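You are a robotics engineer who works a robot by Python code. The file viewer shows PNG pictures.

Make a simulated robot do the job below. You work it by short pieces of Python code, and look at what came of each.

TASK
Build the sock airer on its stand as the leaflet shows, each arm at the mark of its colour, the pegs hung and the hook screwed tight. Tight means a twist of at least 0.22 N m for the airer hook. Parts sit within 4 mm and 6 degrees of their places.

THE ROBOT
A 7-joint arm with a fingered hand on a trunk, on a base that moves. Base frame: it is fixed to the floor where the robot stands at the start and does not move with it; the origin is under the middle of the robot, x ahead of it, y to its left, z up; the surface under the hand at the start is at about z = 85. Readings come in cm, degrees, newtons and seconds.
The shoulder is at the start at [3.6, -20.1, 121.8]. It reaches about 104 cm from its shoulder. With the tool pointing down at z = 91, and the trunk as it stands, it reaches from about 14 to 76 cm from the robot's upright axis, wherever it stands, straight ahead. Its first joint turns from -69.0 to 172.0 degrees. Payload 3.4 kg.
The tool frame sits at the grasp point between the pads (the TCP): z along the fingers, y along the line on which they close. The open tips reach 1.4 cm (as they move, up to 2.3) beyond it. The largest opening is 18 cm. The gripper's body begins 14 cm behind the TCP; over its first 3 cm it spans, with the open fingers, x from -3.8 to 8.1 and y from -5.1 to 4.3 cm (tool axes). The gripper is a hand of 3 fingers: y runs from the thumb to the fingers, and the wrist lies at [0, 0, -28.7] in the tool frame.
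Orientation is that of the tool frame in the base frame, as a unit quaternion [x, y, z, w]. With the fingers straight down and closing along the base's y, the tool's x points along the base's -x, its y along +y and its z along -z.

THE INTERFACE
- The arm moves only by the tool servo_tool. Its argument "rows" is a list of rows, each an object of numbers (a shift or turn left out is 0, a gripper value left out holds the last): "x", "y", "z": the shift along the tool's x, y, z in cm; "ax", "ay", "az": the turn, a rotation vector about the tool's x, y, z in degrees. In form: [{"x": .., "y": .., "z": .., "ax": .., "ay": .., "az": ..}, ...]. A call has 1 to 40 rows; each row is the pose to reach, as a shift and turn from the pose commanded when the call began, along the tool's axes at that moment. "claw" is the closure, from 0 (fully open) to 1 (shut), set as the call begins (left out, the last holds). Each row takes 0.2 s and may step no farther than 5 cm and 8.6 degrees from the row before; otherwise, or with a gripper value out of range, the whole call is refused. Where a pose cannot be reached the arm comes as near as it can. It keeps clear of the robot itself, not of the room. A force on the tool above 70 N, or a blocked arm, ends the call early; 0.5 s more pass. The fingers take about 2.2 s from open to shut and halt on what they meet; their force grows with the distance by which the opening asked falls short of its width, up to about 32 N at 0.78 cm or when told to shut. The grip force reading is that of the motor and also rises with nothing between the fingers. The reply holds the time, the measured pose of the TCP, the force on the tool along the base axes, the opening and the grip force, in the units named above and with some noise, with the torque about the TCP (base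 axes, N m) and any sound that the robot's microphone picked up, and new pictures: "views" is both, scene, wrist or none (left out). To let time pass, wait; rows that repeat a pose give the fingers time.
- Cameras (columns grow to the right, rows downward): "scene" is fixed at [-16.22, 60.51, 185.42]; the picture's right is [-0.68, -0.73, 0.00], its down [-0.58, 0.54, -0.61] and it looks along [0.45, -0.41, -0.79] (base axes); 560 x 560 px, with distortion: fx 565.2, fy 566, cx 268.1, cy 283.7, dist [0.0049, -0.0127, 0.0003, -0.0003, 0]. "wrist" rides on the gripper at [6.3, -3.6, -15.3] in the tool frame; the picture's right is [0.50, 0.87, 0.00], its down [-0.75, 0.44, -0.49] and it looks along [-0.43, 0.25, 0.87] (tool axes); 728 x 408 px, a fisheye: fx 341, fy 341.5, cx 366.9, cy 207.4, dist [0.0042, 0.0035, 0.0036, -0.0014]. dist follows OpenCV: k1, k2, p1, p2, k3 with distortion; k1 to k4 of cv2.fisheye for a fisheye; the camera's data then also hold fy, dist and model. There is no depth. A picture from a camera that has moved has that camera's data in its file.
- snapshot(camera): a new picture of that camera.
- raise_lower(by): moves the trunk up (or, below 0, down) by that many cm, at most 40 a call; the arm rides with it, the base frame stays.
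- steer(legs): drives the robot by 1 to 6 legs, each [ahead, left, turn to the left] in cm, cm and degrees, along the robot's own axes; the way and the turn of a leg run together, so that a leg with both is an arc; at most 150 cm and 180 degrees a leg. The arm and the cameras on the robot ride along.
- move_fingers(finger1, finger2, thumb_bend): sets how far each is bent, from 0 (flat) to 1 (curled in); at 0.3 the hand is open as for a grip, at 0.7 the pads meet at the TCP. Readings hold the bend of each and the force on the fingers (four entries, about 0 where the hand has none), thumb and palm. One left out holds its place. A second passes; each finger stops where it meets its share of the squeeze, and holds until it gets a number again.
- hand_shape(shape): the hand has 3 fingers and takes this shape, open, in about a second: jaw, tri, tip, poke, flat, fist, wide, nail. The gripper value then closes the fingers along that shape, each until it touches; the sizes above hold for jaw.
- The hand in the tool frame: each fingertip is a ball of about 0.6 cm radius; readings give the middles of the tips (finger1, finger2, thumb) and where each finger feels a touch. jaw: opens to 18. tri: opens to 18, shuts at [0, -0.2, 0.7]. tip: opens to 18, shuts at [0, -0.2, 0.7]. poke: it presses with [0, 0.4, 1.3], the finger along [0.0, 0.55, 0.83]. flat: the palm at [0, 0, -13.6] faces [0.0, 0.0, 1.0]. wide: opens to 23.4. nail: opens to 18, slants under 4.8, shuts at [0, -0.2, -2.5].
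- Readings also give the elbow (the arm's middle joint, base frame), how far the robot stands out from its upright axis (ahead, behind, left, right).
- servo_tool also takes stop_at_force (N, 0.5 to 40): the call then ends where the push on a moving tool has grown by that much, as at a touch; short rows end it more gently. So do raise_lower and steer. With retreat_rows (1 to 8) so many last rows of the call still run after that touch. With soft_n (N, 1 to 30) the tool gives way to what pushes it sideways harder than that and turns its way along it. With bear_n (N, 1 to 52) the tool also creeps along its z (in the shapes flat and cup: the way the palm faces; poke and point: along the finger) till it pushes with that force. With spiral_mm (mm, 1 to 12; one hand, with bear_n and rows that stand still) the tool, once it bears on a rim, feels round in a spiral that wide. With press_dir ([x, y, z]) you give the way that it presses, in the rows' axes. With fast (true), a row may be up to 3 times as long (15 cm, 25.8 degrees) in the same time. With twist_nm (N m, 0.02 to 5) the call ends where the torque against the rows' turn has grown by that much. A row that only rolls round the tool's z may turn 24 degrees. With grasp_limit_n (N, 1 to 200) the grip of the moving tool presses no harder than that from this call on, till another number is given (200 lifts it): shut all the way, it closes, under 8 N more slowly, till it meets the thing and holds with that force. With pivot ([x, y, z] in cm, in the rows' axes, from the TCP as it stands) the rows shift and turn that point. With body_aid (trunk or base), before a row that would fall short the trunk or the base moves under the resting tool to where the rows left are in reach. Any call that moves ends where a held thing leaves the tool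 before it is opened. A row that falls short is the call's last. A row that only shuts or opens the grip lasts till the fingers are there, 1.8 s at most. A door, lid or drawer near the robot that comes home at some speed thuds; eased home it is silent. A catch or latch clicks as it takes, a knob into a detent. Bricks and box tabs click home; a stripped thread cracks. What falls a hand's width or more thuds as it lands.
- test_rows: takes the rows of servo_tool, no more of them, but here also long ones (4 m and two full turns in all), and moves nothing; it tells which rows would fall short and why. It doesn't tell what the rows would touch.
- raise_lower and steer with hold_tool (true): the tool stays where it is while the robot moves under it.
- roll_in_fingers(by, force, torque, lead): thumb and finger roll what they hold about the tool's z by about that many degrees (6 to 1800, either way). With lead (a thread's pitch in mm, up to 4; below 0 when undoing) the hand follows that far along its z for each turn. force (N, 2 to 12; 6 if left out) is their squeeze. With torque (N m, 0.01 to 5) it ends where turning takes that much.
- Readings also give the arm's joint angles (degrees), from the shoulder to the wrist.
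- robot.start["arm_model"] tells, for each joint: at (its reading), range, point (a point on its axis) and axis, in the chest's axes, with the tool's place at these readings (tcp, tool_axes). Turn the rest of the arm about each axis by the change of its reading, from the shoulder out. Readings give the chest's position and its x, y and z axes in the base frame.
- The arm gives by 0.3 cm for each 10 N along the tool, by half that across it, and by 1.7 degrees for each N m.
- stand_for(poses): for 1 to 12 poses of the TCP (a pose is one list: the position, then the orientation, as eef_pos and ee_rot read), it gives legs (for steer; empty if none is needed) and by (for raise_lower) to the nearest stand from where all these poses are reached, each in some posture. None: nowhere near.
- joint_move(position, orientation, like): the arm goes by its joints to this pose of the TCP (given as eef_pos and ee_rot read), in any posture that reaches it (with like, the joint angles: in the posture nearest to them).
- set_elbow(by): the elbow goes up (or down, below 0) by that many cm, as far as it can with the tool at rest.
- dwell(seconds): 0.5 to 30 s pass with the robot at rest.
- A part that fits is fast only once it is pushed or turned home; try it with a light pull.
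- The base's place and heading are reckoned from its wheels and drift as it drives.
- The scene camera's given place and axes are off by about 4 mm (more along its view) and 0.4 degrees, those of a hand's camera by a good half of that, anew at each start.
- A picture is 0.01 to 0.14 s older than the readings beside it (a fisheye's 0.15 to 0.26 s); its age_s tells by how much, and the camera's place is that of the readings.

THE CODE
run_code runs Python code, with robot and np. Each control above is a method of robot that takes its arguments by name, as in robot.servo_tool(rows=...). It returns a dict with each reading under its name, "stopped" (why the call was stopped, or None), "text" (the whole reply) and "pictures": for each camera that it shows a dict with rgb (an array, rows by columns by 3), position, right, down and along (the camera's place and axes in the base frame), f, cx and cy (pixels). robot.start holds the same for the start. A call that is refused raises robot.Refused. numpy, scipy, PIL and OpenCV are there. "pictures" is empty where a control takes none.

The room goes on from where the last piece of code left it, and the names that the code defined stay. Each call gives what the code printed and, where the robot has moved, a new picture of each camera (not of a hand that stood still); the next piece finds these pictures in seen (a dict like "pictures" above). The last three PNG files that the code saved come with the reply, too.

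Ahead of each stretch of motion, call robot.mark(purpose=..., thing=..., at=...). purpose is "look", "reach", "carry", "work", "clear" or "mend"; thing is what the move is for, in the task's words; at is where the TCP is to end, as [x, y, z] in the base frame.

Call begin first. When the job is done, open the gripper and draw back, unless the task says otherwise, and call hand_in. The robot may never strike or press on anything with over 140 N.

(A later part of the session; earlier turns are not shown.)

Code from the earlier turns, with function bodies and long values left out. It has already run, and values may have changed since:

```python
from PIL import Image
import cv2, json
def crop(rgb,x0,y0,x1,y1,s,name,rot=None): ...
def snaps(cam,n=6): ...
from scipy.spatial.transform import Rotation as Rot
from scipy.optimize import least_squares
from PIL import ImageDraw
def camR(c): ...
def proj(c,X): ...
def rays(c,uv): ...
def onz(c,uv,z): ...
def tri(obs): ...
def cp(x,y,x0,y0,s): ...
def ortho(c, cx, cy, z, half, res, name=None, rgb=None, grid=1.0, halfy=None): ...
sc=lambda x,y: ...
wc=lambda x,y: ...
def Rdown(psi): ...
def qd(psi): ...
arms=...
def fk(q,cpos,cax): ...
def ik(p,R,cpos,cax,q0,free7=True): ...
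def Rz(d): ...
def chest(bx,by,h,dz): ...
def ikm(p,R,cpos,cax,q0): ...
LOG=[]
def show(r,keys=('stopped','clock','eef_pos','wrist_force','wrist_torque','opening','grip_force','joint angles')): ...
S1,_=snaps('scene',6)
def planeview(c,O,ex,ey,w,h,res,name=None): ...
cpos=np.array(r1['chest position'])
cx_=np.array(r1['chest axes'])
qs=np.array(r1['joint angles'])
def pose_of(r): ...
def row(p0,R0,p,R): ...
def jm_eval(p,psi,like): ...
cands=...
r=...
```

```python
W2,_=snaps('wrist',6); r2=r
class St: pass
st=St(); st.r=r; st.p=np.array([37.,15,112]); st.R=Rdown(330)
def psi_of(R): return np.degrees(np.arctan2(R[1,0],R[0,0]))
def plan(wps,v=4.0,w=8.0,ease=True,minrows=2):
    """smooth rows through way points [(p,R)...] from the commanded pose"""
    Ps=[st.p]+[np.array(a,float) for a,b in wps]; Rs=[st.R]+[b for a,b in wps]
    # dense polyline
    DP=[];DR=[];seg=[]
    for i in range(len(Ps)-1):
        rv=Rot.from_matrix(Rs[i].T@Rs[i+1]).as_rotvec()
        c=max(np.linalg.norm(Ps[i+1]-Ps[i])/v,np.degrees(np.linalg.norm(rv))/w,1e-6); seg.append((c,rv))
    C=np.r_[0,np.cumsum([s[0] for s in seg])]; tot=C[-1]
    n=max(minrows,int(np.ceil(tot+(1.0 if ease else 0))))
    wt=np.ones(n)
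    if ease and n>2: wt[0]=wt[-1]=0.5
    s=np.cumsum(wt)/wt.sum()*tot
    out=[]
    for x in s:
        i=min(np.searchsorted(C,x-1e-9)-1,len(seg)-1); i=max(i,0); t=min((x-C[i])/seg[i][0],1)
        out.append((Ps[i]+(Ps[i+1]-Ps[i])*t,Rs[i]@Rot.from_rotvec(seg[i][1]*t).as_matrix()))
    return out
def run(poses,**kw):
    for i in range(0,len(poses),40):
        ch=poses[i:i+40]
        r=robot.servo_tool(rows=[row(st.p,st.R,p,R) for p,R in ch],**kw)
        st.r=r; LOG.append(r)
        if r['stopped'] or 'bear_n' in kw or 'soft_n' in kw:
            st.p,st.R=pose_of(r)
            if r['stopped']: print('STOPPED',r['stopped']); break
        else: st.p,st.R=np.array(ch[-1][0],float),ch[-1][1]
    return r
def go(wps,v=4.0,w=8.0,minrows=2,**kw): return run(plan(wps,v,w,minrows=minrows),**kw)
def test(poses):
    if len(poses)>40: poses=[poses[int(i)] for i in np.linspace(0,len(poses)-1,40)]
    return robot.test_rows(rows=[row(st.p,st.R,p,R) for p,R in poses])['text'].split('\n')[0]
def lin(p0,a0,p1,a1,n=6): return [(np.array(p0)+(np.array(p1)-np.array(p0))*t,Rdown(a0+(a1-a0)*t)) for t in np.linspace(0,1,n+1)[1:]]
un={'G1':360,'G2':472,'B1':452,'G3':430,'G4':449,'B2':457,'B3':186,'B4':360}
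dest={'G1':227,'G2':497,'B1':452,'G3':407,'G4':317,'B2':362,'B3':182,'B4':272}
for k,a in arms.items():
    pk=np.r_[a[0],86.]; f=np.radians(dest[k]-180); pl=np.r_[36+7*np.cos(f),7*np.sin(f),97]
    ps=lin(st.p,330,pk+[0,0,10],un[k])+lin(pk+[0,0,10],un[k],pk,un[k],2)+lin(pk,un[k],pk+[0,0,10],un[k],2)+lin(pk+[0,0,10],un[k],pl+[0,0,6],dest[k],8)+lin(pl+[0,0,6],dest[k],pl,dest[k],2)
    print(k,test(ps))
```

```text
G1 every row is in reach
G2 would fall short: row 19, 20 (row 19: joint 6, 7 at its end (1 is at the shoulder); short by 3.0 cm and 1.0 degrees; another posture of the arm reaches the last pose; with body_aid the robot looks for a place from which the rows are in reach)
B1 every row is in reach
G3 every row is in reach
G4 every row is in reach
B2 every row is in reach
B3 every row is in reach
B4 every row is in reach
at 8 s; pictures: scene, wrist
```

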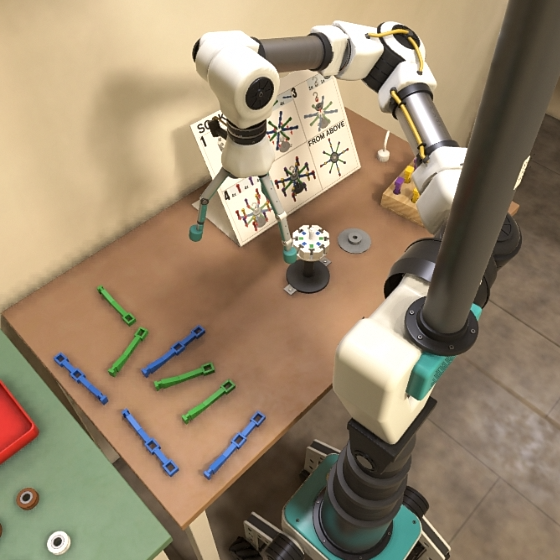

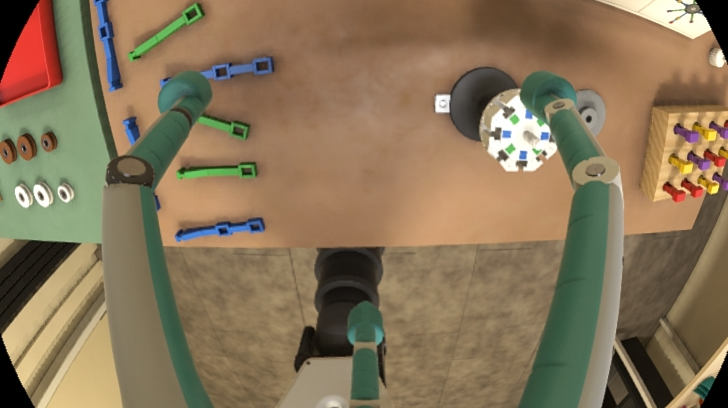

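```python
robot.mark(purpose='reach',thing='green arm',at=[35.0,37.3,91])
r=go([([35.0,37.3,96],Rdown(70)),([35.0,37.3,91],Rdown(70))],claw=0.78)
print(r['text'])
W3,_=snaps('wrist',6); r3=r
crop(W3['rgb'],200,0,560,260,4,'a.png')
```

```text
clock: 11.5
eef_pos: [35.08, 37.41, 90.95]
ee_rot: [0.819, 0.574, -0.001, -0.002]
wrist_force: [1.1, 0.4, 0.2]
wrist_torque: [-0.01, 0.02, -0.02]
opening: 3.93
grip_force: 0.1
shape: jaw
bend: [0.61, 0.61, 0.61]
finger forces: [0.0, 0.0, 0.0, 0.0, 0.0, 0.0]
fingertips: [[2.28, 1.25, 0.75], [-2.28, 1.34, 0.69], [0.03, -2.62, 0.7]]
joint angles: [91.2, 5.4, -90.2, 95.9, -91.9, 89.9, -63.7]
elbow: [42.21, 2.57, 120.25]
joints allow a turn about the tool's z of: [240.0, -100.0]
trunk travel left (down, up): [-32.5, 21.7]
robot x, y, heading: [-2.38, 19.0, 6.0]
stands out: [51.2, 27.6, 26.2, 27.6]
chest position: [0.04, 18.87, 121.43]
chest axes: [[0.9931, 0.1016, -0.0585], [-0.1017, 0.9948, 0.0015], [0.0583, 0.0045, 0.9983]]
at 12 s; pictures: scene, wrist, a.png
```

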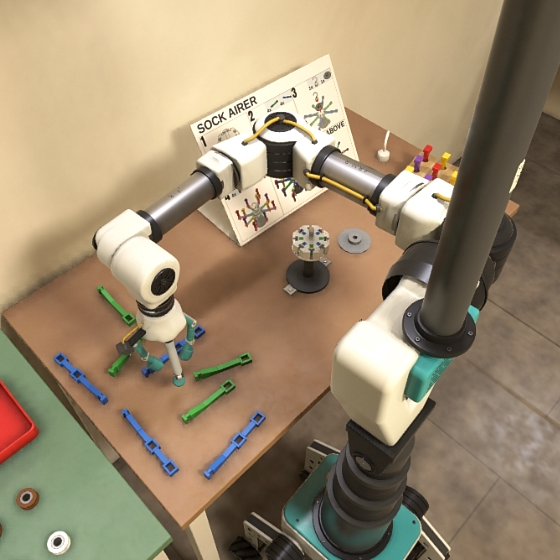

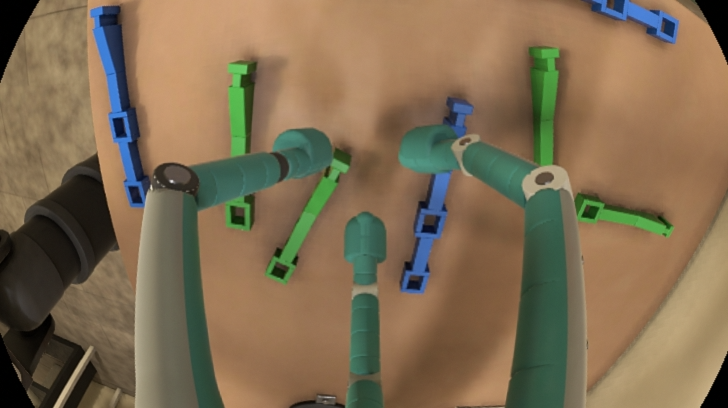

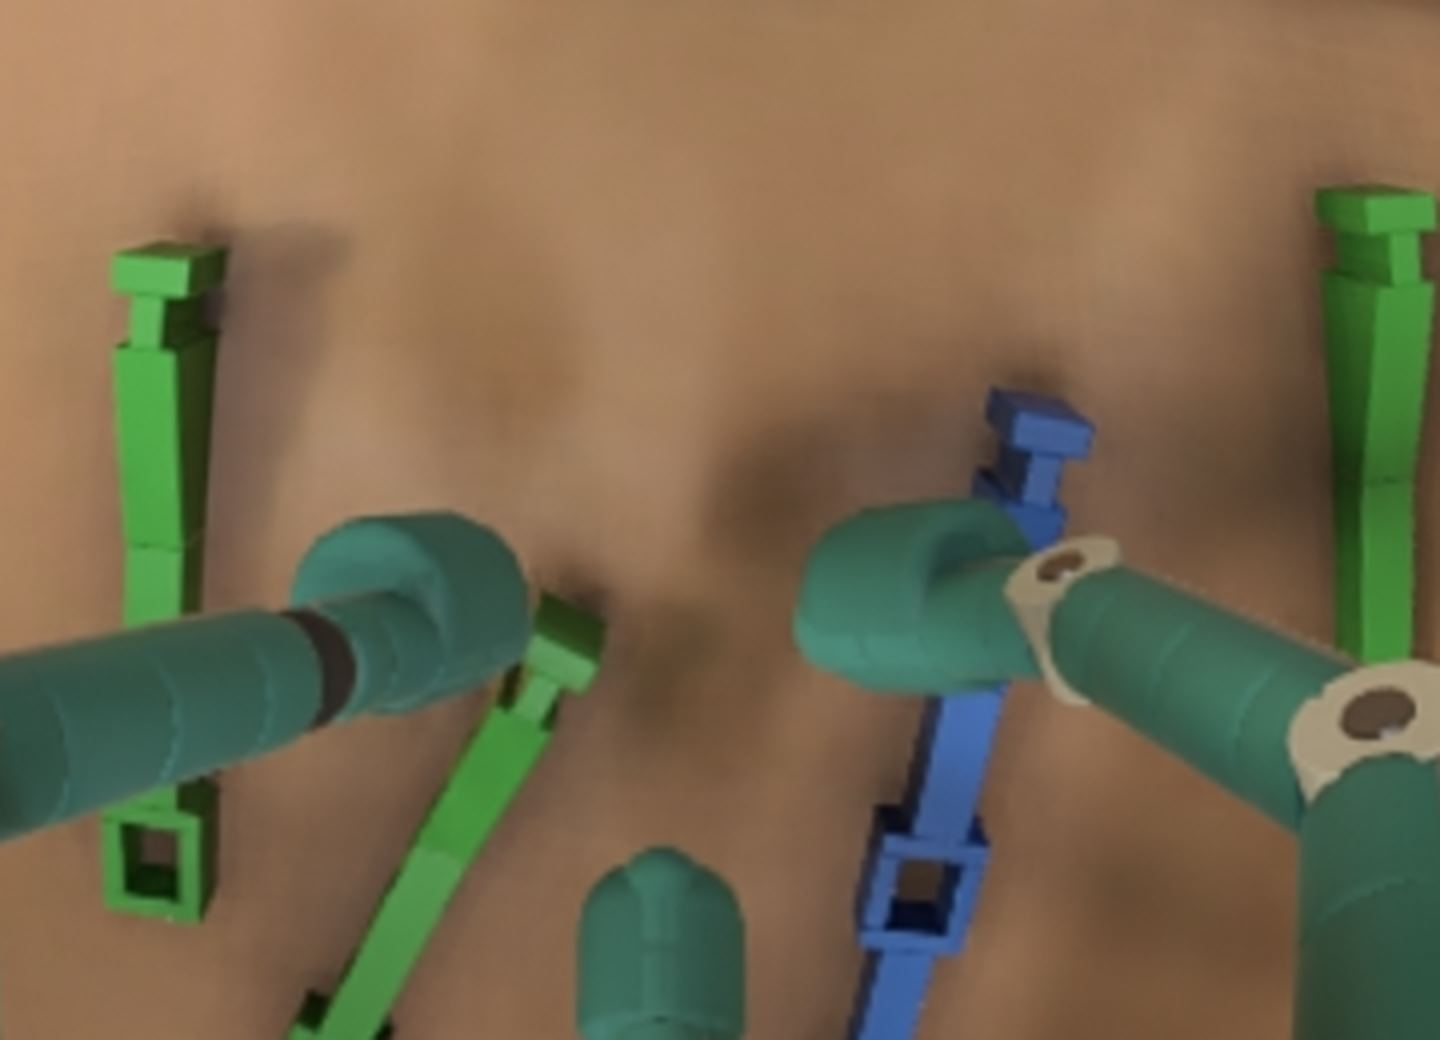

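```python
S3,_=snaps('scene',6)
a=ortho(S3,38,38,85.4,26,0.055,grid=5,halfy=18); b=ortho(S1,38,38,85.4,26,0.055,grid=5,halfy=18)
im=Image.new('RGB',(a.width*2,a.height)); im.paste(b,(0,0)); im.paste(a,(a.width,0)); im.save('a.png')
ortho(W3,35,35,85.4,16,0.028,'b.png',grid=2,halfy=14)
```

```text
at 12 s; pictures: a.png, b.png
```

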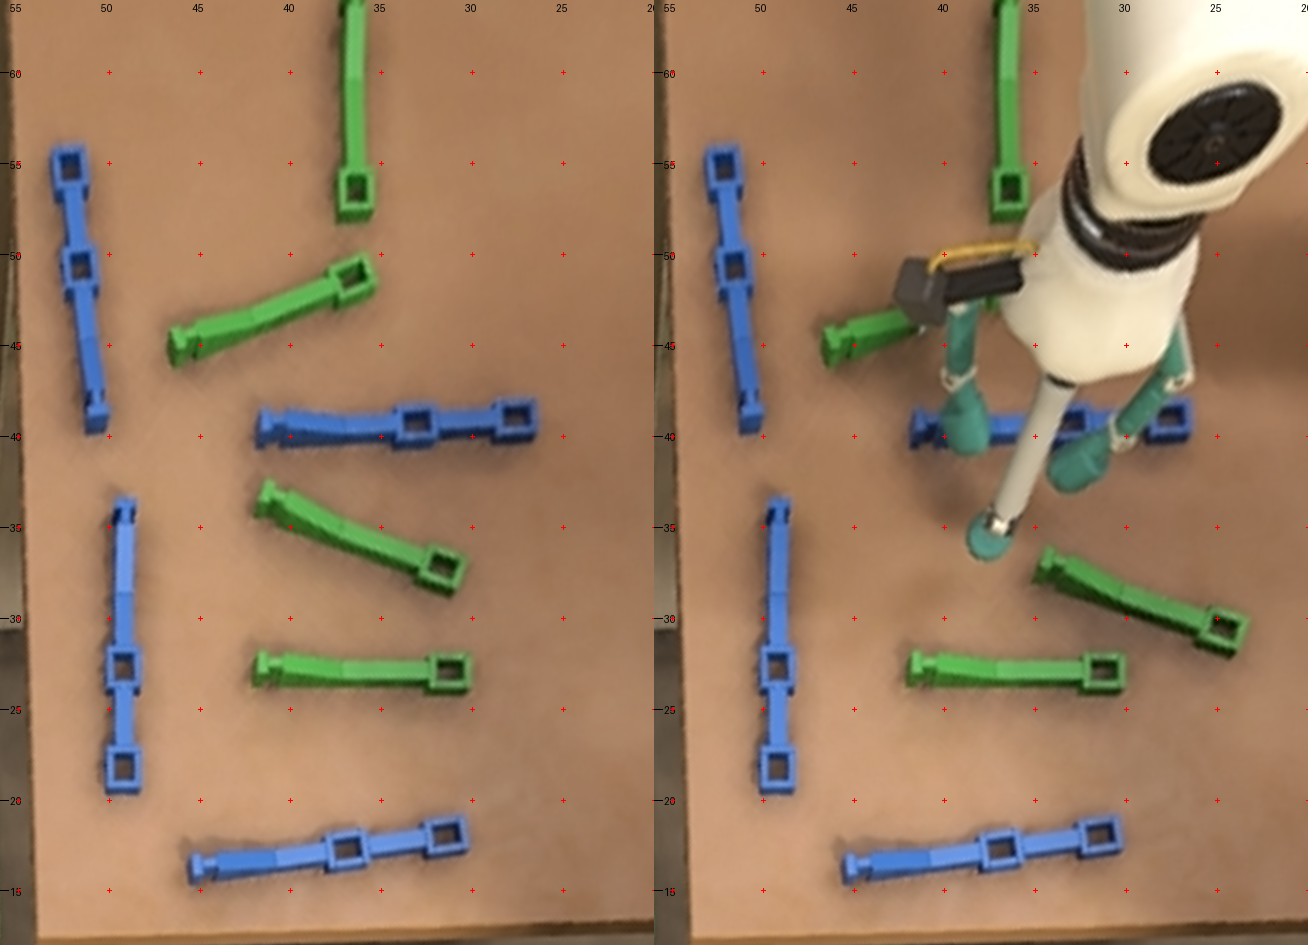

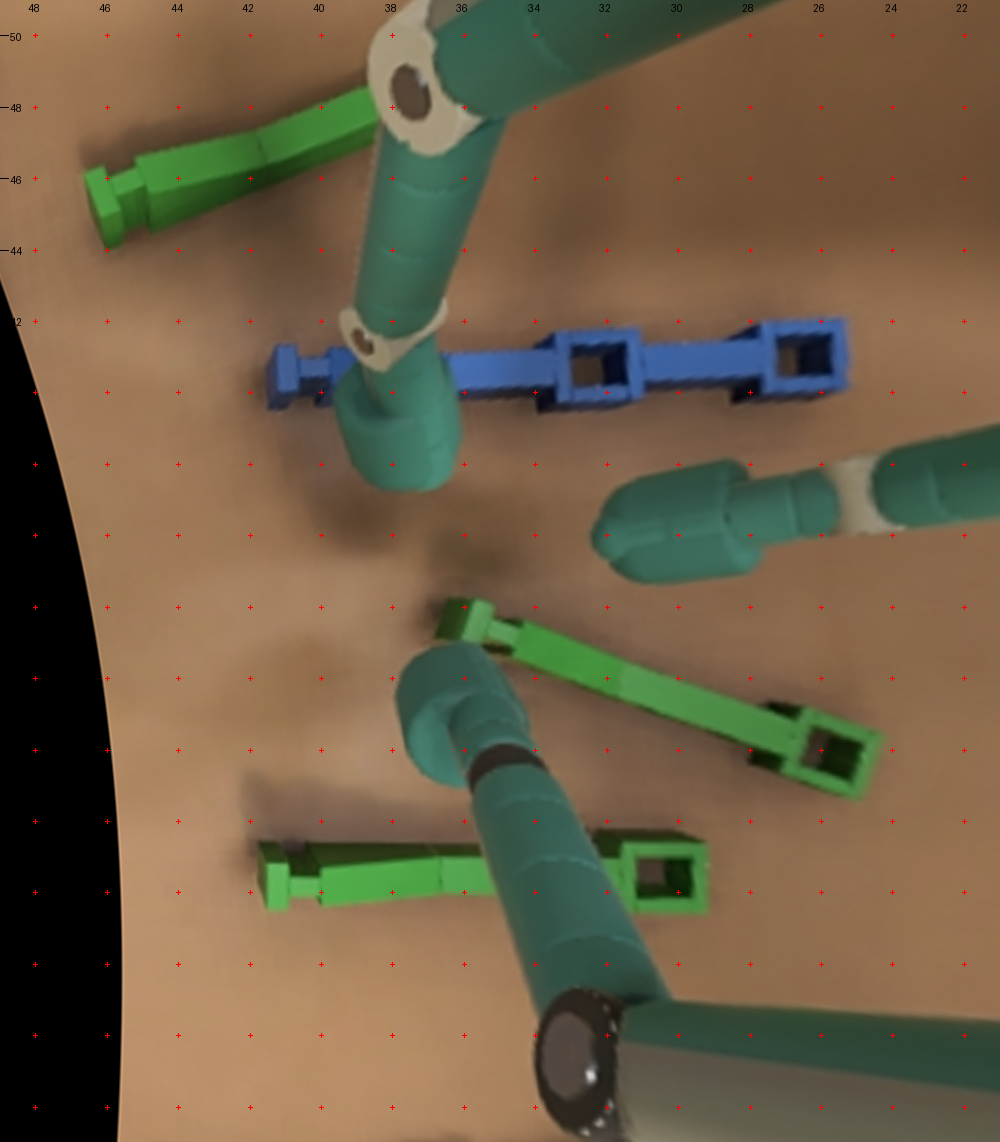

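```python
r=robot.dwell(seconds=0.5); show(r); st.r=r
W3,_=snaps('wrist',6); S3,_=snaps('scene',6); r3=r
ortho(S3,35,35,85.4,16,0.04,'a.png',grid=2,halfy=16)
ortho(W3,35,35,85.4,16,0.028,'b.png',grid=2,halfy=16)
```

```text
{'stopped': None, 'clock': 12.4, 'eef_pos': [35.09, 37.39, 90.97], 'wrist_force': [0.9, -1.0, -0.6], 'wrist_torque': [0.01, 0.01, 0.0], 'opening': 3.93, 'grip_force': 0.0, 'joint angles': [91.3, 5.5, -90.2, 95.9, -91.9, 89.9, -63.6]} psi 69.89 tiltz [-0.23  0.12]
at 12 s; pictures: scene, wrist, a.png, b.png
```

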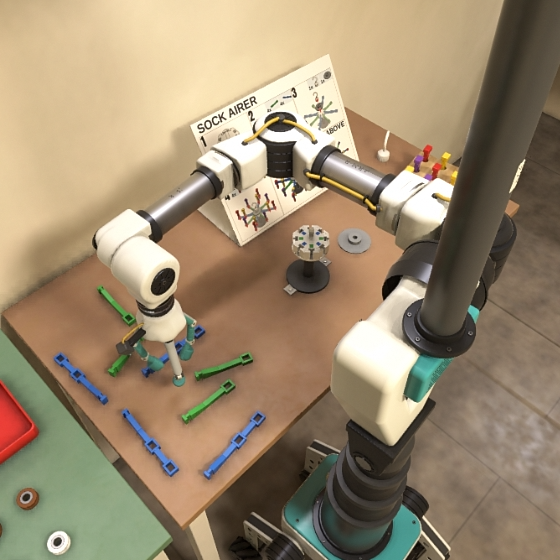

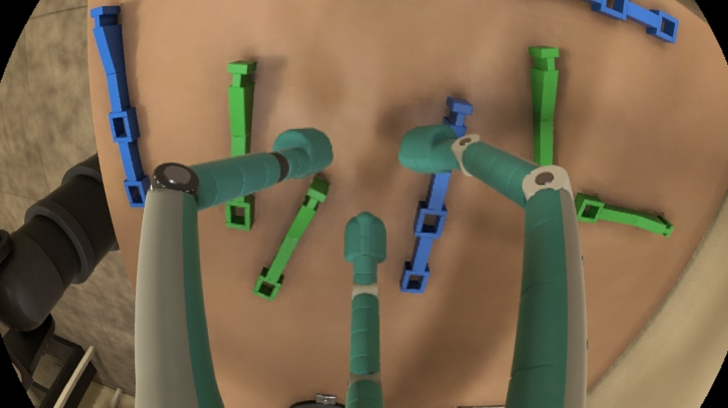

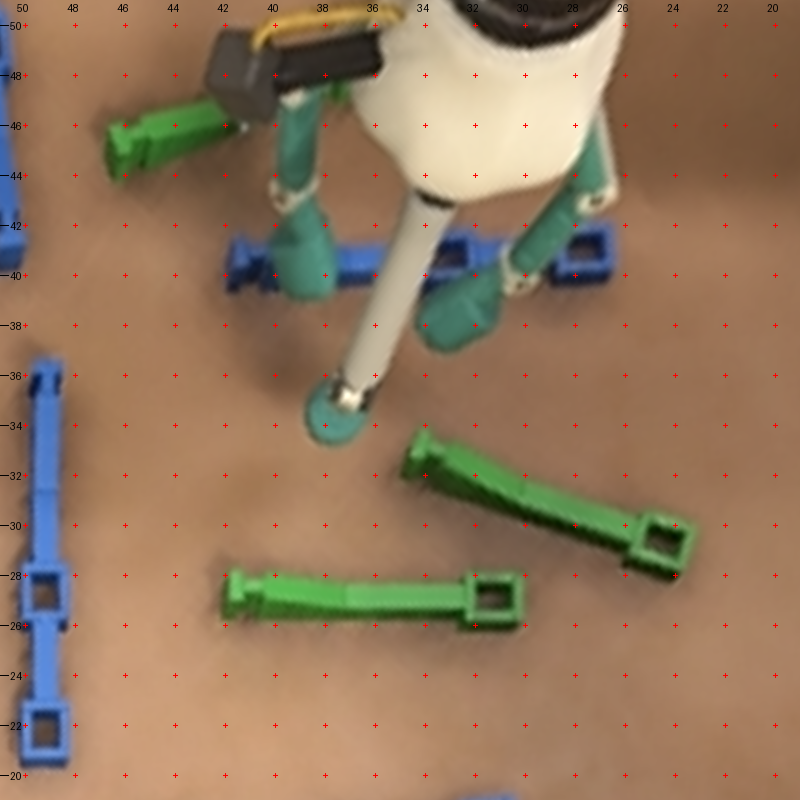

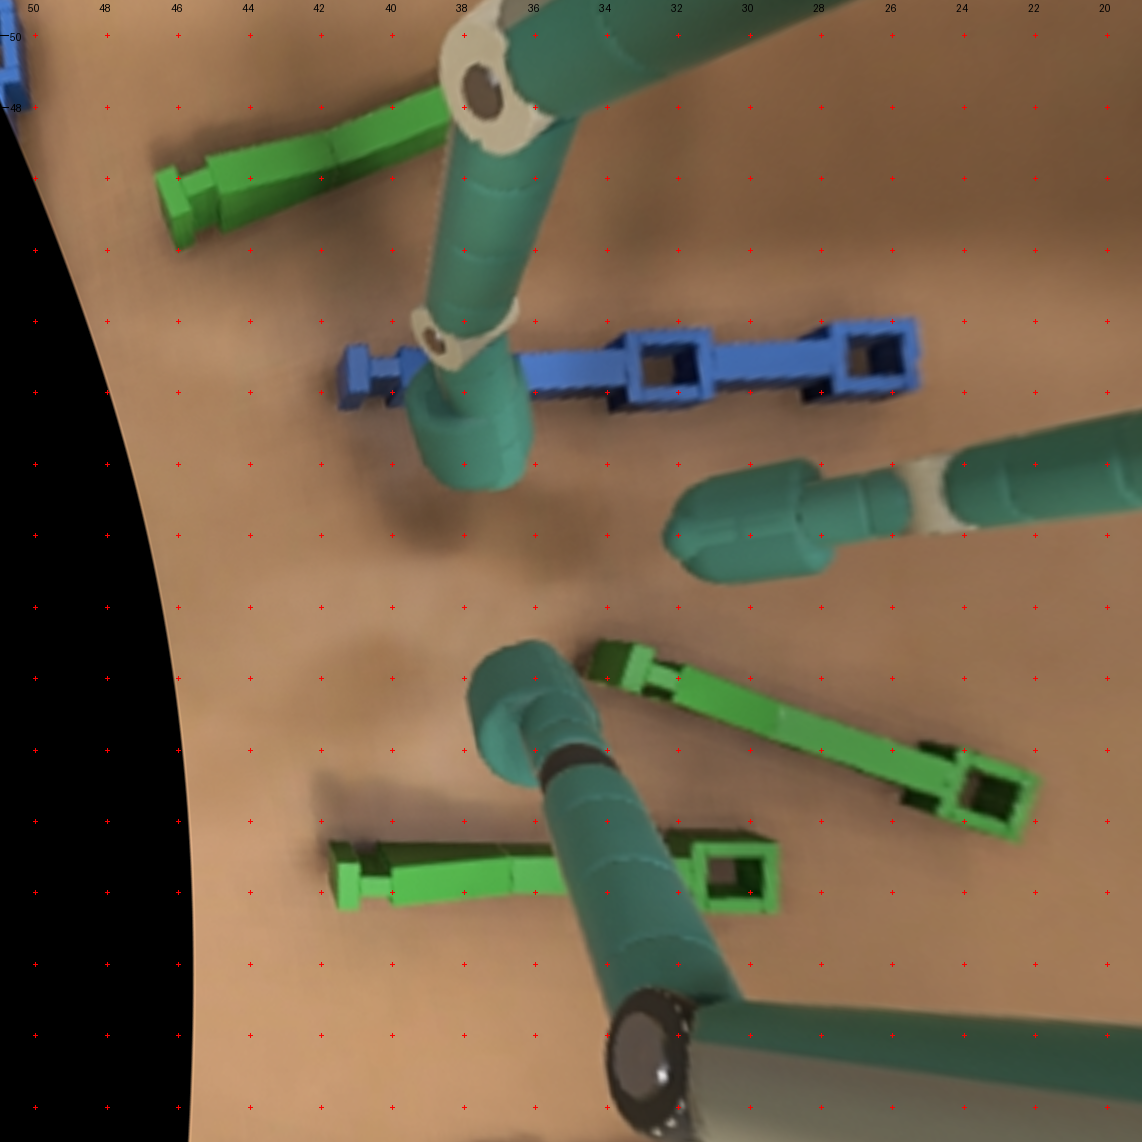

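```python
L=[robot.snapshot(camera='wrist')['pictures']['wrist'] for i in range(5)]
for l in L: print(l['position'],np.round(l['right'],4).tolist(),l['age_s'])
print(np.std([l['rgb'].astype(float) for l in L],0).mean())
from scipy.ndimage import map_coordinates, gaussian_filter
def prism(poly,z0,z1):
    poly=np.array(poly,float); n=len(poly); z1=np.broadcast_to(z1,(n,))
    V=np.r_[np.c_[poly,np.full(n,z0)],np.c_[poly,z1]]
    F=[list(range(n)),list(range(n,2*n))]+[[i,(i+1)%n,n+(i+1)%n,n+i] for i in range(n)]
    E=[(i,(i+1)%n) for i in range(n)]+[(n+i,n+(i+1)%n) for i in range(n)]+[(i,n+i) for i in range(n)]
    return V,F,E
def box(x0,x1,y0,y1,z0,z1): return prism([(x0,y0),(x1,y0),(x1,y1),(x0,y1)],z0,z1)
def planes(s):
    V,F,E=s; c=V.mean(0); N=[];D=[]
    for f in F:
        n=np.cross(V[f[1]]-V[f[0]],V[f[2]]-V[f[0]]); n/=np.linalg.norm(n)
        if n@(V[f[0]]-c)<0: n=-n
        N.append(n); D.append(n@V[f[0]])
    return np.array(N),np.array(D)
def cast(PL,o,dirs):
    best=np.full(len(dirs),np.inf); bn=np.zeros((len(dirs),3))
    for N,D in PL:
        den=dirs@N.T; num=D-N@o
        with np.errstate(divide='ignore',invalid='ignore'): t=num/den
        tin=np.where(den<0,t,-np.inf); tout=np.where(den>0,t,np.inf)
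        i=tin.argmax(1); a=tin.max(1); b=tout.min(1)
        ok=(a<b)&(a>0)&(a<best); best[ok]=a[ok]; bn[ok]=N[i[ok]]
    return best,bn
def edge_samples(solids,R,t,c,step=2.0,occl=None):
    """visible real edges of a model at pose (R,t): returns (vertex idx a, b, fraction), image normals"""
    V=np.concatenate([s[0] for s in solids]); off=np.r_[0,np.cumsum([len(s[0]) for s in solids])]
    E=np.array([(a+off[k],b+off[k]) for k,s in enumerate(solids) for a,b in s[2]])
    U=proj(c,V@R.T+t); A=[];B=[];Fr=[]
    for a,b in E:
        l=np.linalg.norm(U[a]-U[b])
        if l<3.5: continue
        n=max(1,int((l-3)/step)+1); fr=(1.5+(np.arange(n)+.5)/n*(l-3))/l
        A+= [a]*n; B+=[b]*n; Fr+=list(fr)
    A=np.array(A);B=np.array(B);Fr=np.array(Fr)
    X=V[A]+(V[B]-V[A])*Fr[:,None]; d=V[B]-V[A]; d/=np.linalg.norm(d,axis=1)[:,None]
    u=proj(c,X@R.T+t); tg=proj(c,(X+0.01*d)@R.T+t)-u; tg/=np.linalg.norm(tg,axis=1)[:,None]; nr=np.c_[-tg[:,1],tg[:,0]]
    PL=[planes(s) for s in solids]+([planes(s) for s in occl] if occl else []); o=R.T@(c['position']-t); dist=np.linalg.norm(X-o,axis=1)
    def hit(k): return cast(PL,o,rays(c,u+k*nr)@R)
    def differ(h1,h2):
        with np.errstate(invalid='ignore'):
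            return (np.isinf(h1[0])!=np.isinf(h2[0]))|((np.sum(h1[1]*h2[1],1)<0.98)&~np.isinf(h1[0]))|(np.abs(h1[0]-h2[0])>0.35)
    h1=hit(0.1); h2=hit(-0.1)
    ok=differ(h1,h2)&(np.abs(np.minimum(h1[0],h2[0])-dist)<0.08)
    ok&=~differ(h1,hit(1.6))|False
    ok&=~differ(h2,hit(-1.6))
    H,W=c['rgb'].shape[:2]; ok&=(u[:,0]>5)&(u[:,0]<W-5)&(u[:,1]>5)&(u[:,1]<H-5)
    if c.get('mask') is not None:
        ok&=~c['mask'][np.clip(u[:,1].round().astype(int),0,H-1),np.clip(u[:,0].round().astype(int),0,W-1)]
    return A[ok],B[ok],Fr[ok],u[ok],nr[ok]
def find_edges(c,u,nr,rng_,thr=6):
    if 'f32' not in c: c['f32']=[gaussian_filter(c['rgb'][...,k].astype(np.float32),0.5) for k in range(3)]
    s=np.arange(-rng_-1,rng_+1.01,0.25); tg=np.c_[nr[:,1],-nr[:,0]]
    pr=0
    for k in (-0.7,0,0.7):
        Pp=u[:,None,:]+s[None,:,None]*nr[:,None,:]+k*tg[:,None,:]
        pr=pr+np.stack([map_coordinates(ch,[Pp[...,1],Pp[...,0]],order=1,mode='nearest') for ch in c['f32']],-1)/3
    g=np.linalg.norm(pr[:,4:]-pr[:,:-4],axis=2); sg=s[2:-2]
    pk=np.zeros_like(g,bool); pk[:,2:-2]=(g[:,2:-2]>=g[:,1:-3])&(g[:,2:-2]>g[:,3:-1])&(g[:,2:-2]>thr)
    sc_=np.where(pk,np.minimum(g,25)*np.exp(-(sg/(rng_*0.8))**2),0); i=sc_.argmax(1); ok=sc_.max(1)>0
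    i=np.clip(i,2,g.shape[1]-3); ar=np.arange(len(i)); a,b,d=g[ar,i-2],g[ar,i],g[ar,i+2]
    dd=np.clip(0.5*(a-d)/np.minimum(a-2*b+d,-1e-6),-1,1)*0.5
    return u+(sg[i]+dd)[:,None]*nr,ok,b
def fit(x0,items,sched=(5,4,3,2,1.5,1.5),prior=None,verbose=True,step=2.0):
    """items(x)-> list of (solids,R,t,cam[,occl]); fits x"""
    x=np.array(x0,float)
    for rg in sched:
        M=[]
        for it in items(x):
            sol,R,t,c=it[:4]
            A,B,Fr,u,nr=edge_samples(sol,R,t,c,step,it[4] if len(it)>4 else None)
            if len(A)==0: M.append(None); continue
            m,ok,g=find_edges(c,u,nr,rg); M.append((A[ok],B[ok],Fr[ok],m[ok],nr[ok]))
        def f(x,pr=True):
            out=[]
            for it,m in zip(items(x),M):
                if m is None: continue
                sol,R,t,c=it[:4]; V=np.concatenate([s[0] for s in sol]); X=V[m[0]]+(V[m[1]]-V[m[0]])*m[2][:,None]
                out.append(np.sum((proj(c,X@R.T+t)-m[3])*m[4],1))
            if prior and pr: out.append(prior(x))
            return np.concatenate(out)
        s=least_squares(f,x,loss='cauchy',f_scale=max(0.3,rg*0.25),max_nfev=15,diff_step=None); x=s.x
    e=f(x,False)
    if verbose: print('n',len(e),'med|e| %.2f'%np.median(np.abs(e)),'inl %.2f'%np.mean(np.abs(e)<0.6))
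    return x
def overlay(its,name,boxr=None,s=5):
    c=its[0][3]; pts=np.concatenate([edge_samples(it[0],it[1],it[2],c,1.0,it[4] if len(it)>4 else None)[3] for it in its])
    if boxr is None: boxr=(int(pts[:,0].min()-15),int(pts[:,1].min()-15),int(pts[:,0].max()+15),int(pts[:,1].max()+15))
    x0,y0,x1,y1=boxr; s=min(s,1400/(x1-x0),1100/(y1-y0))
    im=Image.fromarray(c['rgb']).crop(boxr).resize((int((x1-x0)*s),int((y1-y0)*s)),Image.BICUBIC); d=ImageDraw.Draw(im)
    for p in pts:
        a=(p[0]+.5-x0)*s; b=(p[1]+.5-y0)*s; d.rectangle([a-.6,b-.6,a+.4,b+.4],fill=(255,0,0))
    im.save(name)
AP=dict(a=.5,b=.55,c=1.25,n=.22,H=1.8,d=4.6,hw=.45,h=1.1,eg=10.4,e1=8.45,e2=13.9,Lo=1.1,Wo=.88,Li=.72,Wi=.52,he=1.1)
def armsol(P,col):
    # local x points from the eye toward the head; head end at x=0; z up from the underside
    S=[box(-P['a'],0,-P['b'],P['b'],0,P['H']),box(-P['c'],-P['a'],-P['n'],P['n'],0,P['H']),
       box(-P['d'],-P['c'],-P['hw'],P['hw'],0,np.array([P['h'],P['H'],P['H'],P['h']]))]
    u=P['d']
    for e in ([P['eg']] if col=='G' else [P['e1'],P['e2']]):
        S.append(box(-e+P['Lo'],-u,-P['hw'],P['hw'],0,P['h'])); u=e+P['Lo']
        S+=[box(-e-P['Lo'],-e+P['Lo'],P['Wi'],P['Wo'],0,P['he']),box(-e-P['Lo'],-e+P['Lo'],-P['Wo'],-P['Wi'],0,P['he']),
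            box(-e-P['Lo'],-e-P['Li'],-P['Wi'],P['Wi'],0,P['he']),box(-e+P['Li'],-e+P['Lo'],-P['Wi'],P['Wi'],0,P['he'])]
    return S
def fingermask(c):
    hsv=cv2.cvtColor(c['rgb'],cv2.COLOR_RGB2HSV); m=((hsv[...,0]>70)&(hsv[...,0]<97)&(hsv[...,1]>50)).astype(np.uint8)
    m=cv2.morphologyEx(m,cv2.MORPH_OPEN,np.ones((3,3),np.uint8))
    return cv2.dilate(m,np.ones((7,7),np.uint8))>0
W3['mask']=fingermask(W3)
AI={'G3':(32.7,34.5,70),'G4':(27.0,41.8,89),'G2':(44.7,46.4,112),'B1':(40.25,41.5,92),'B2':(16.4,45.5,97)}
overlay([(armsol(AP,k[0]),Rz(v[2]),np.array([v[0],v[1],84.7]),W3) for k,v in AI.items()],'a.png',(80,0,600,310),2.7)
```

```text
[ 33.98  44.49 106.39] [0.9851, 0.1721, -0.0037] 0.222
[ 33.98  44.49 106.39] [0.9851, 0.1721, -0.0037] 0.222
[ 33.98  44.49 106.39] [0.9851, 0.1721, -0.0037] 0.222
[ 33.98  44.49 106.39] [0.9851, 0.1721, -0.0037] 0.222
[ 33.98  44.49 106.39] [0.9851, 0.1721, -0.0037] 0.222
2.0023426554922295
at 12 s; pictures: a.png
```

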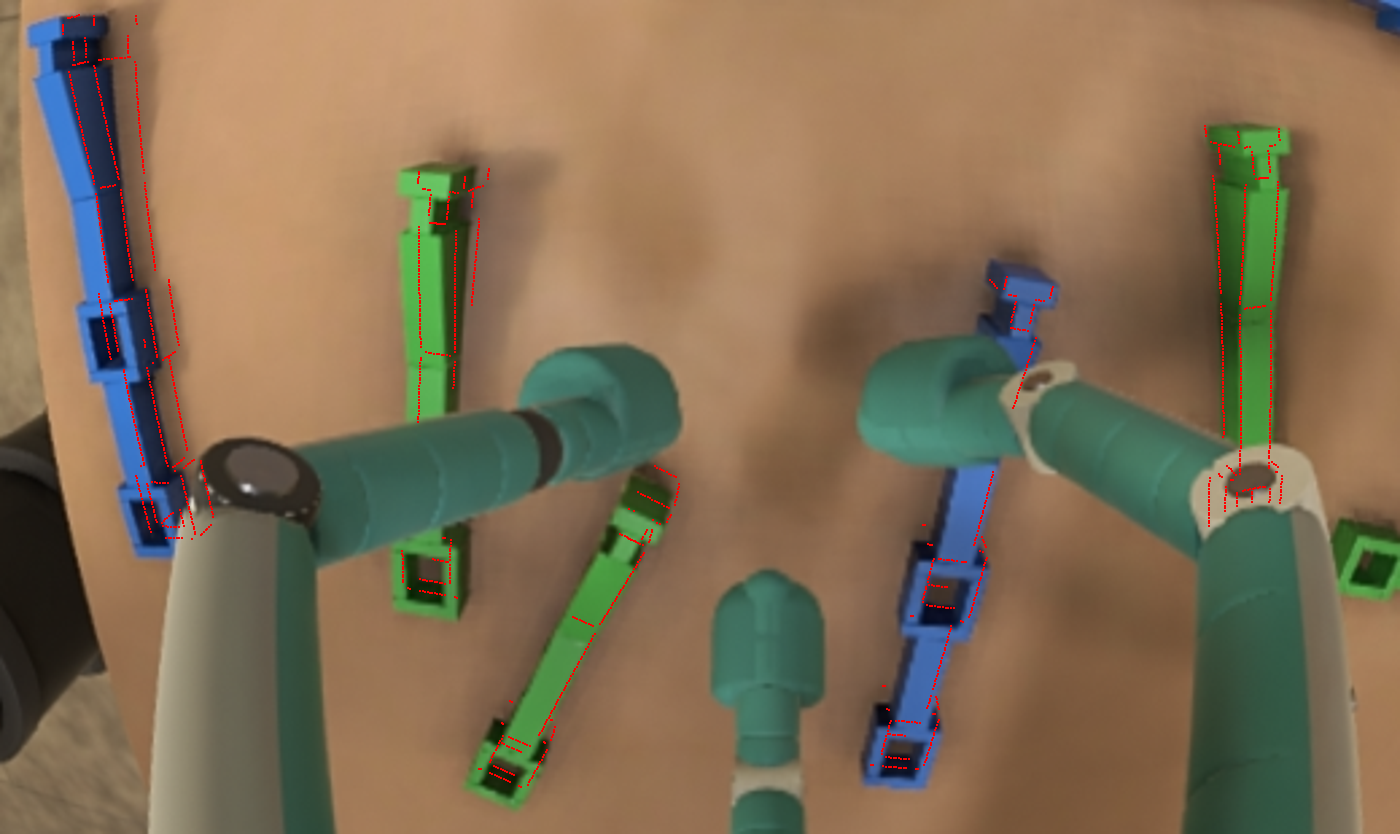

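```python
def cast(PL,o,dirs):
    best=np.full(len(dirs),np.inf); bn=np.zeros((len(dirs),4))
    for N,D in PL:
        den=dirs@N.T; num=D-N@o
        with np.errstate(divide='ignore',invalid='ignore'): t=num/den
        tin=np.where(den<0,t,-np.inf); tout=np.where(den>0,t,np.inf)
        i=tin.argmax(1); a=tin.max(1); b=tout.min(1)
        ok=(a<b)&(a>0)&(a<best); best[ok]=a[ok]; bn[ok]=np.c_[N,D][i[ok]]
    return best,bn
def edge_samples(solids,R,t,c,step=2.0,occl=None,gap=1.5):
    V=np.concatenate([s[0] for s in solids]); off=np.r_[0,np.cumsum([len(s[0]) for s in solids])]
    E=np.array([(a+off[k],b+off[k]) for k,s in enumerate(solids) for a,b in s[2]])
    U=proj(c,V@R.T+t); A=[];B=[];Fr=[]
    for a,b in E:
        l=np.linalg.norm(U[a]-U[b])
        if l<3.5: continue
        n=max(1,int((l-3)/step)+1); fr=(1.5+(np.arange(n)+.5)/n*(l-3))/l
        A+= [a]*n; B+=[b]*n; Fr+=list(fr)
    A=np.array(A,int);B=np.array(B,int);Fr=np.array(Fr)
    if len(A)==0: return A,B,Fr,np.zeros((0,2)),np.zeros((0,2))
    X=V[A]+(V[B]-V[A])*Fr[:,None]; d=V[B]-V[A]; d/=np.linalg.norm(d,axis=1)[:,None]
    u=proj(c,X@R.T+t); tg=proj(c,(X+0.01*d)@R.T+t)-u; tg/=np.linalg.norm(tg,axis=1)[:,None]; nr=np.c_[-tg[:,1],tg[:,0]]
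    PL=[planes(s) for s in solids]+([planes(s) for s in occl] if occl else []); o=R.T@(c['position']-t); dist=np.linalg.norm(X-o,axis=1)
    Ri=np.linalg.inv(camR(c))@np.linalg.inv(camR(c)).T
    def hit(k): return cast(PL,o,rays(c,u+k*nr)@Ri@R)
    def differ(h1,h2): return (np.isinf(h1[0])!=np.isinf(h2[0]))|(np.abs(h1[1]-h2[1]).max(1)>0.12)
    h1=hit(0.05); h2=hit(-0.05)
    ok=differ(h1,h2)&(np.abs(np.minimum(h1[0],h2[0])-dist)<0.12)
    ok&=~differ(h1,hit(gap)); ok&=~differ(h2,hit(-gap))
    H,W=c['rgb'].shape[:2]; ok&=(u[:,0]>5)&(u[:,0]<W-5)&(u[:,1]>5)&(u[:,1]<H-5)
    if c.get('mask') is not None:
        ok&=~c['mask'][np.clip(u[:,1].round().astype(int),0,H-1),np.clip(u[:,0].round().astype(int),0,W-1)]
    return A[ok],B[ok],Fr[ok],u[ok],nr[ok]
crop(W2['rgb'],90,0,300,250,4.4,'a.png'); crop(W3['rgb'],200,40,480,310,4.4,'b.png')
```

```text
at 12 s; pictures: a.png, b.png
```

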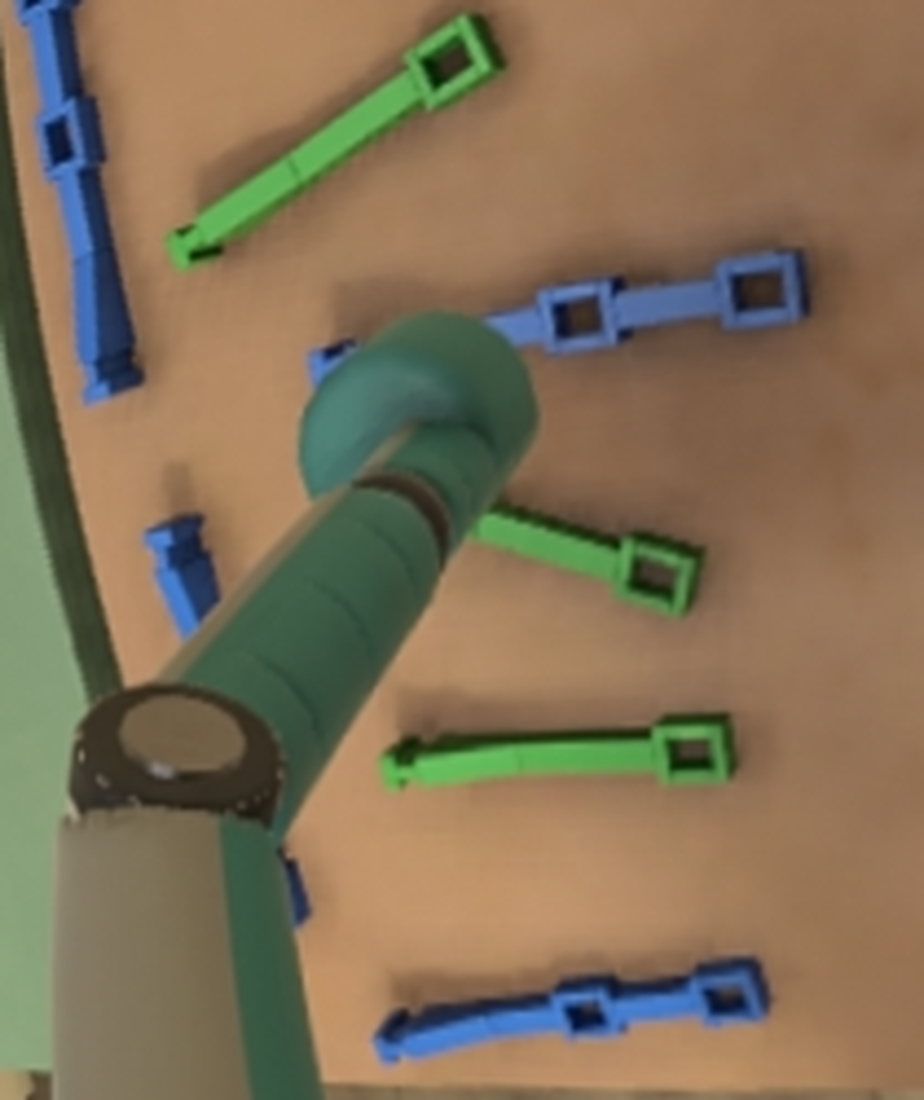

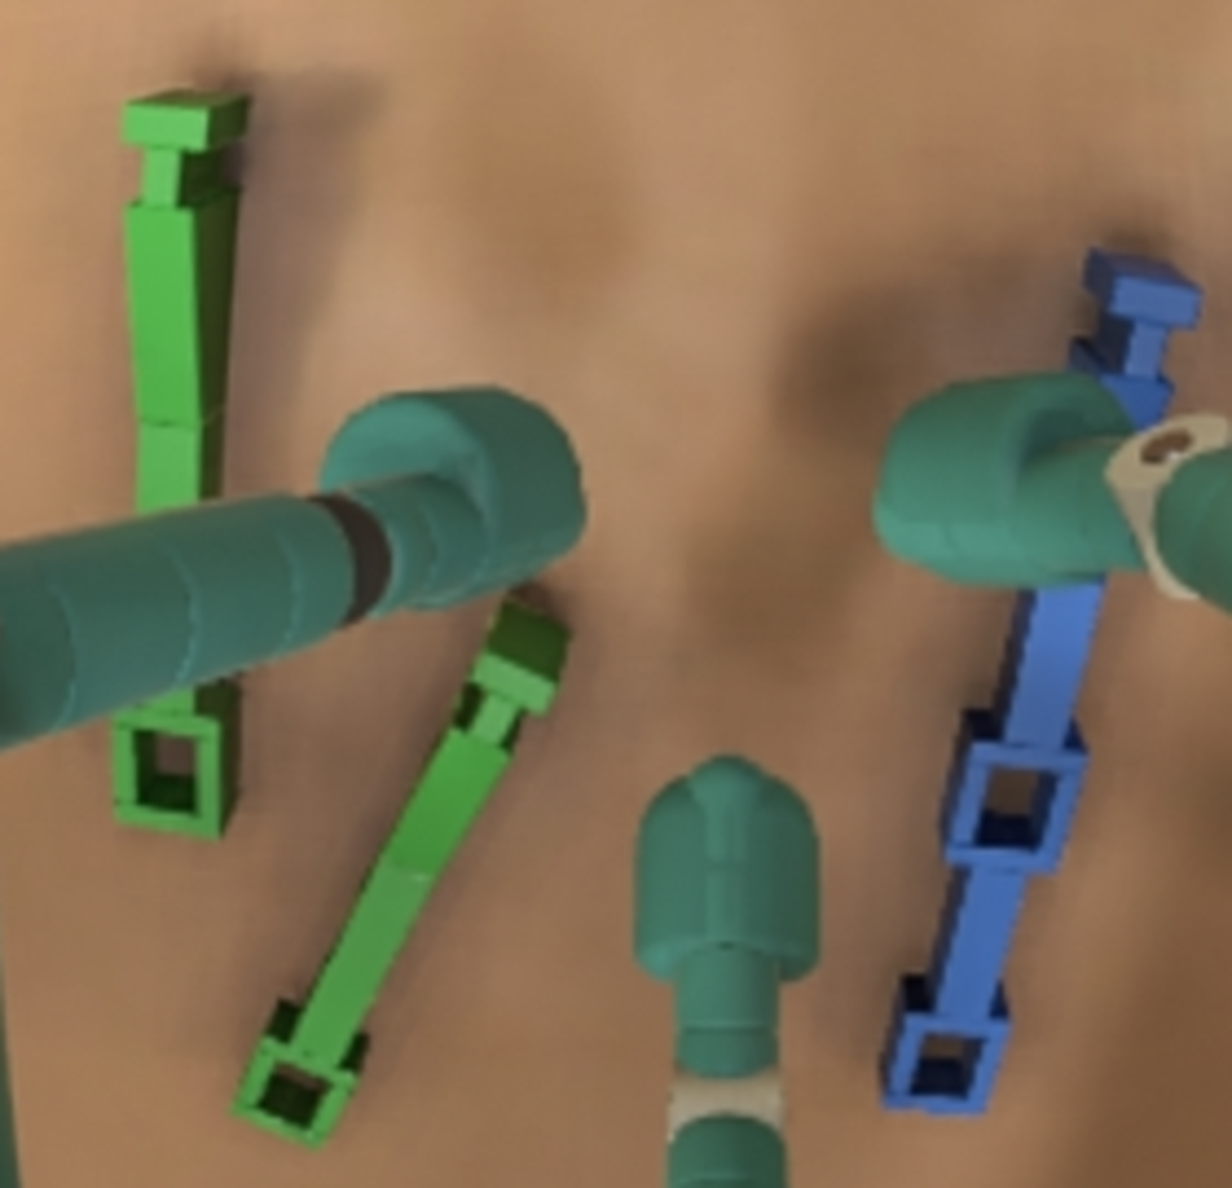

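```python
c2=lambda x,y: cp(x,y,90,0,4.4); c3=lambda x,y: cp(x,y,200,40,4.4)
print(tri([(W2,c2(690,752)),(W3,c3(166,776))]))
print(tri([(W2,c2(578,319)),(W3,c3(1013,810))]))
print(tri([(W2,c2(757,293)),(W3,c3(945,1065))]))
print(tri([(W2,c2(390,772)),(W3,c3(165,125))]))
print(tri([(W2,c2(520,760)),(W3,c3(168,423))]))
print(tri([(W2,c2(733,713)),(W3,c3(237,803))]))
```

```text
(array([26.922, 31.225, 86.698]), [array([0.05, 0.19]), array([ 0.37, -0.09])])
(array([40.371, 32.981, 86.66 ]), [array([0.22, 0.29]), array([ 0.66, -0.14])])
(array([40.626, 27.583, 86.627]), [array([0.13, 0.14]), array([ 0.29, -0.08])])
(array([27.01 , 41.606, 87.646]), [array([ 0.04, -0.02]), array([-0.04, -0.07])])
(array([26.89 , 37.174, 86.695]), [array([ 0.01, -0.28]), array([-0.59, -0.01])])
(array([27.726, 30.071, 85.464]), [array([ 0.03, -0.15]), array([-0.25, -0.02])])
at 12 s; pictures: none, as the robot has not moved
```

```python
AP.update(h=1.2,he=1.2,H=2.2,d=4.65,eg=10.6,e1=8.5,e2=13.9)
W2['mask']=fingermask(W2)
def addmask(c,polys):
    m=c['mask'].astype(np.uint8)
    for p in polys: cv2.fillPoly(m,[np.array(p,np.int32)],1)
    c['mask']=m>0
addmask(W3,[[(135,408),(145,170),(175,158),(203,170),(225,408)],[(505,408),(520,170),(545,160),(575,172),(595,408)],[(448,135),(482,130),(482,180),(455,180)]])
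AI={'G3':(32.7,34.3,70),'G4':(27.0,41.85,89.5),'G2':(44.7,46.3,112),'B1':(40.0,41.45,92.6),'B2':(16.2,45.5,97)}
p=onz(W3,[c3(515,683),c3(293,1097)],87.6)[0]; e=onz(W3,[c3(293,1097)],86.65)[0]; a=np.degrees(np.arctan2(*(p-e)[1::-1])); AI['G3']=(p[0]+.25*np.cos(np.radians(a)),p[1]+.25*np.sin(np.radians(a)),a)
p=onz(W3,[(543,52)],87.6)[0]; e=onz(W2,[c2(450,64)],86.65)[0]; a=np.degrees(np.arctan2(*(p-e)[1::-1])); AI['G2']=(p[0]+.25*np.cos(np.radians(a)),p[1]+.25*np.sin(np.radians(a)),a)
p=onz(W3,[(100,11)],87.6)[0]; e=onz(W3,[(119,126)],86.65)[0]; a=np.degrees(np.arctan2(*(p-e)[1::-1])); AI['B2']=(p[0]+.25*np.cos(np.radians(a)),p[1]+.25*np.sin(np.radians(a)),a)
print(AI)
keys=list(AP); names=list(AI); ZT=85.45
def items(x):
    P=dict(zip(keys,x[:len(keys)])); S={'G':armsol(P,'G'),'B':armsol(P,'B')}; y=x[len(keys):].reshape(-1,3)
    return [(S[k[0]],Rz(v[2]),np.array([v[0],v[1],ZT]),W3) for k,v in zip(names,y)]
x0=np.r_[[AP[k] for k in keys],np.ravel([AI[k] for k in names])]
import time; t0=time.time()
x=fit(x0,items,sched=(4,3,2,1.5,1.2),prior=lambda x:(x-x0)[:len(keys)]*1.0)
print(time.time()-t0)
print(dict(zip(keys,x[:len(keys)].round(3).tolist()))); print(x[len(keys):].reshape(-1,3))
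overlay(items(x),'a.png',(80,0,340,310),4); overlay(items(x),'b.png',(380,30,600,310),4)
```

```text
{'G3': (np.float64(32.5697909491947), np.float64(34.579273438748), np.float64(70.70263340651846)), 'G4': (27.0, 41.85, 89.5), 'G2': (np.float64(43.852574076629196), np.float64(46.097814616799816), np.float64(114.64006086476024)), 'B1': (40.0, 41.45, 92.6), 'B2': (np.float64(16.589164018145198), np.float64(45.380282763180546), np.float64(94.79418251106097))}
n 1313 med|e| 0.14 inl 0.95
1.5568976402282715
{'a': 0.528, 'b': 0.585, 'c': 1.344, 'n': 0.246, 'H': 2.066, 'd': 4.777, 'hw': 0.491, 'h': 1.121, 'eg': 10.637, 'e1': 8.654, 'e2': 14.077, 'Lo': 1.134, 'Wo': 0.936, 'Li': 0.75, 'Wi': 0.555, 'he': 1.124}
[[ 32.544  34.543  70.733]
 [ 26.965  41.826  89.38 ]
 [ 44.356  46.229 111.997]
 [ 39.999  41.569  92.669]
 [ 16.103  45.408  97.614]]
at 12 s; pictures: a.png, b.png
```

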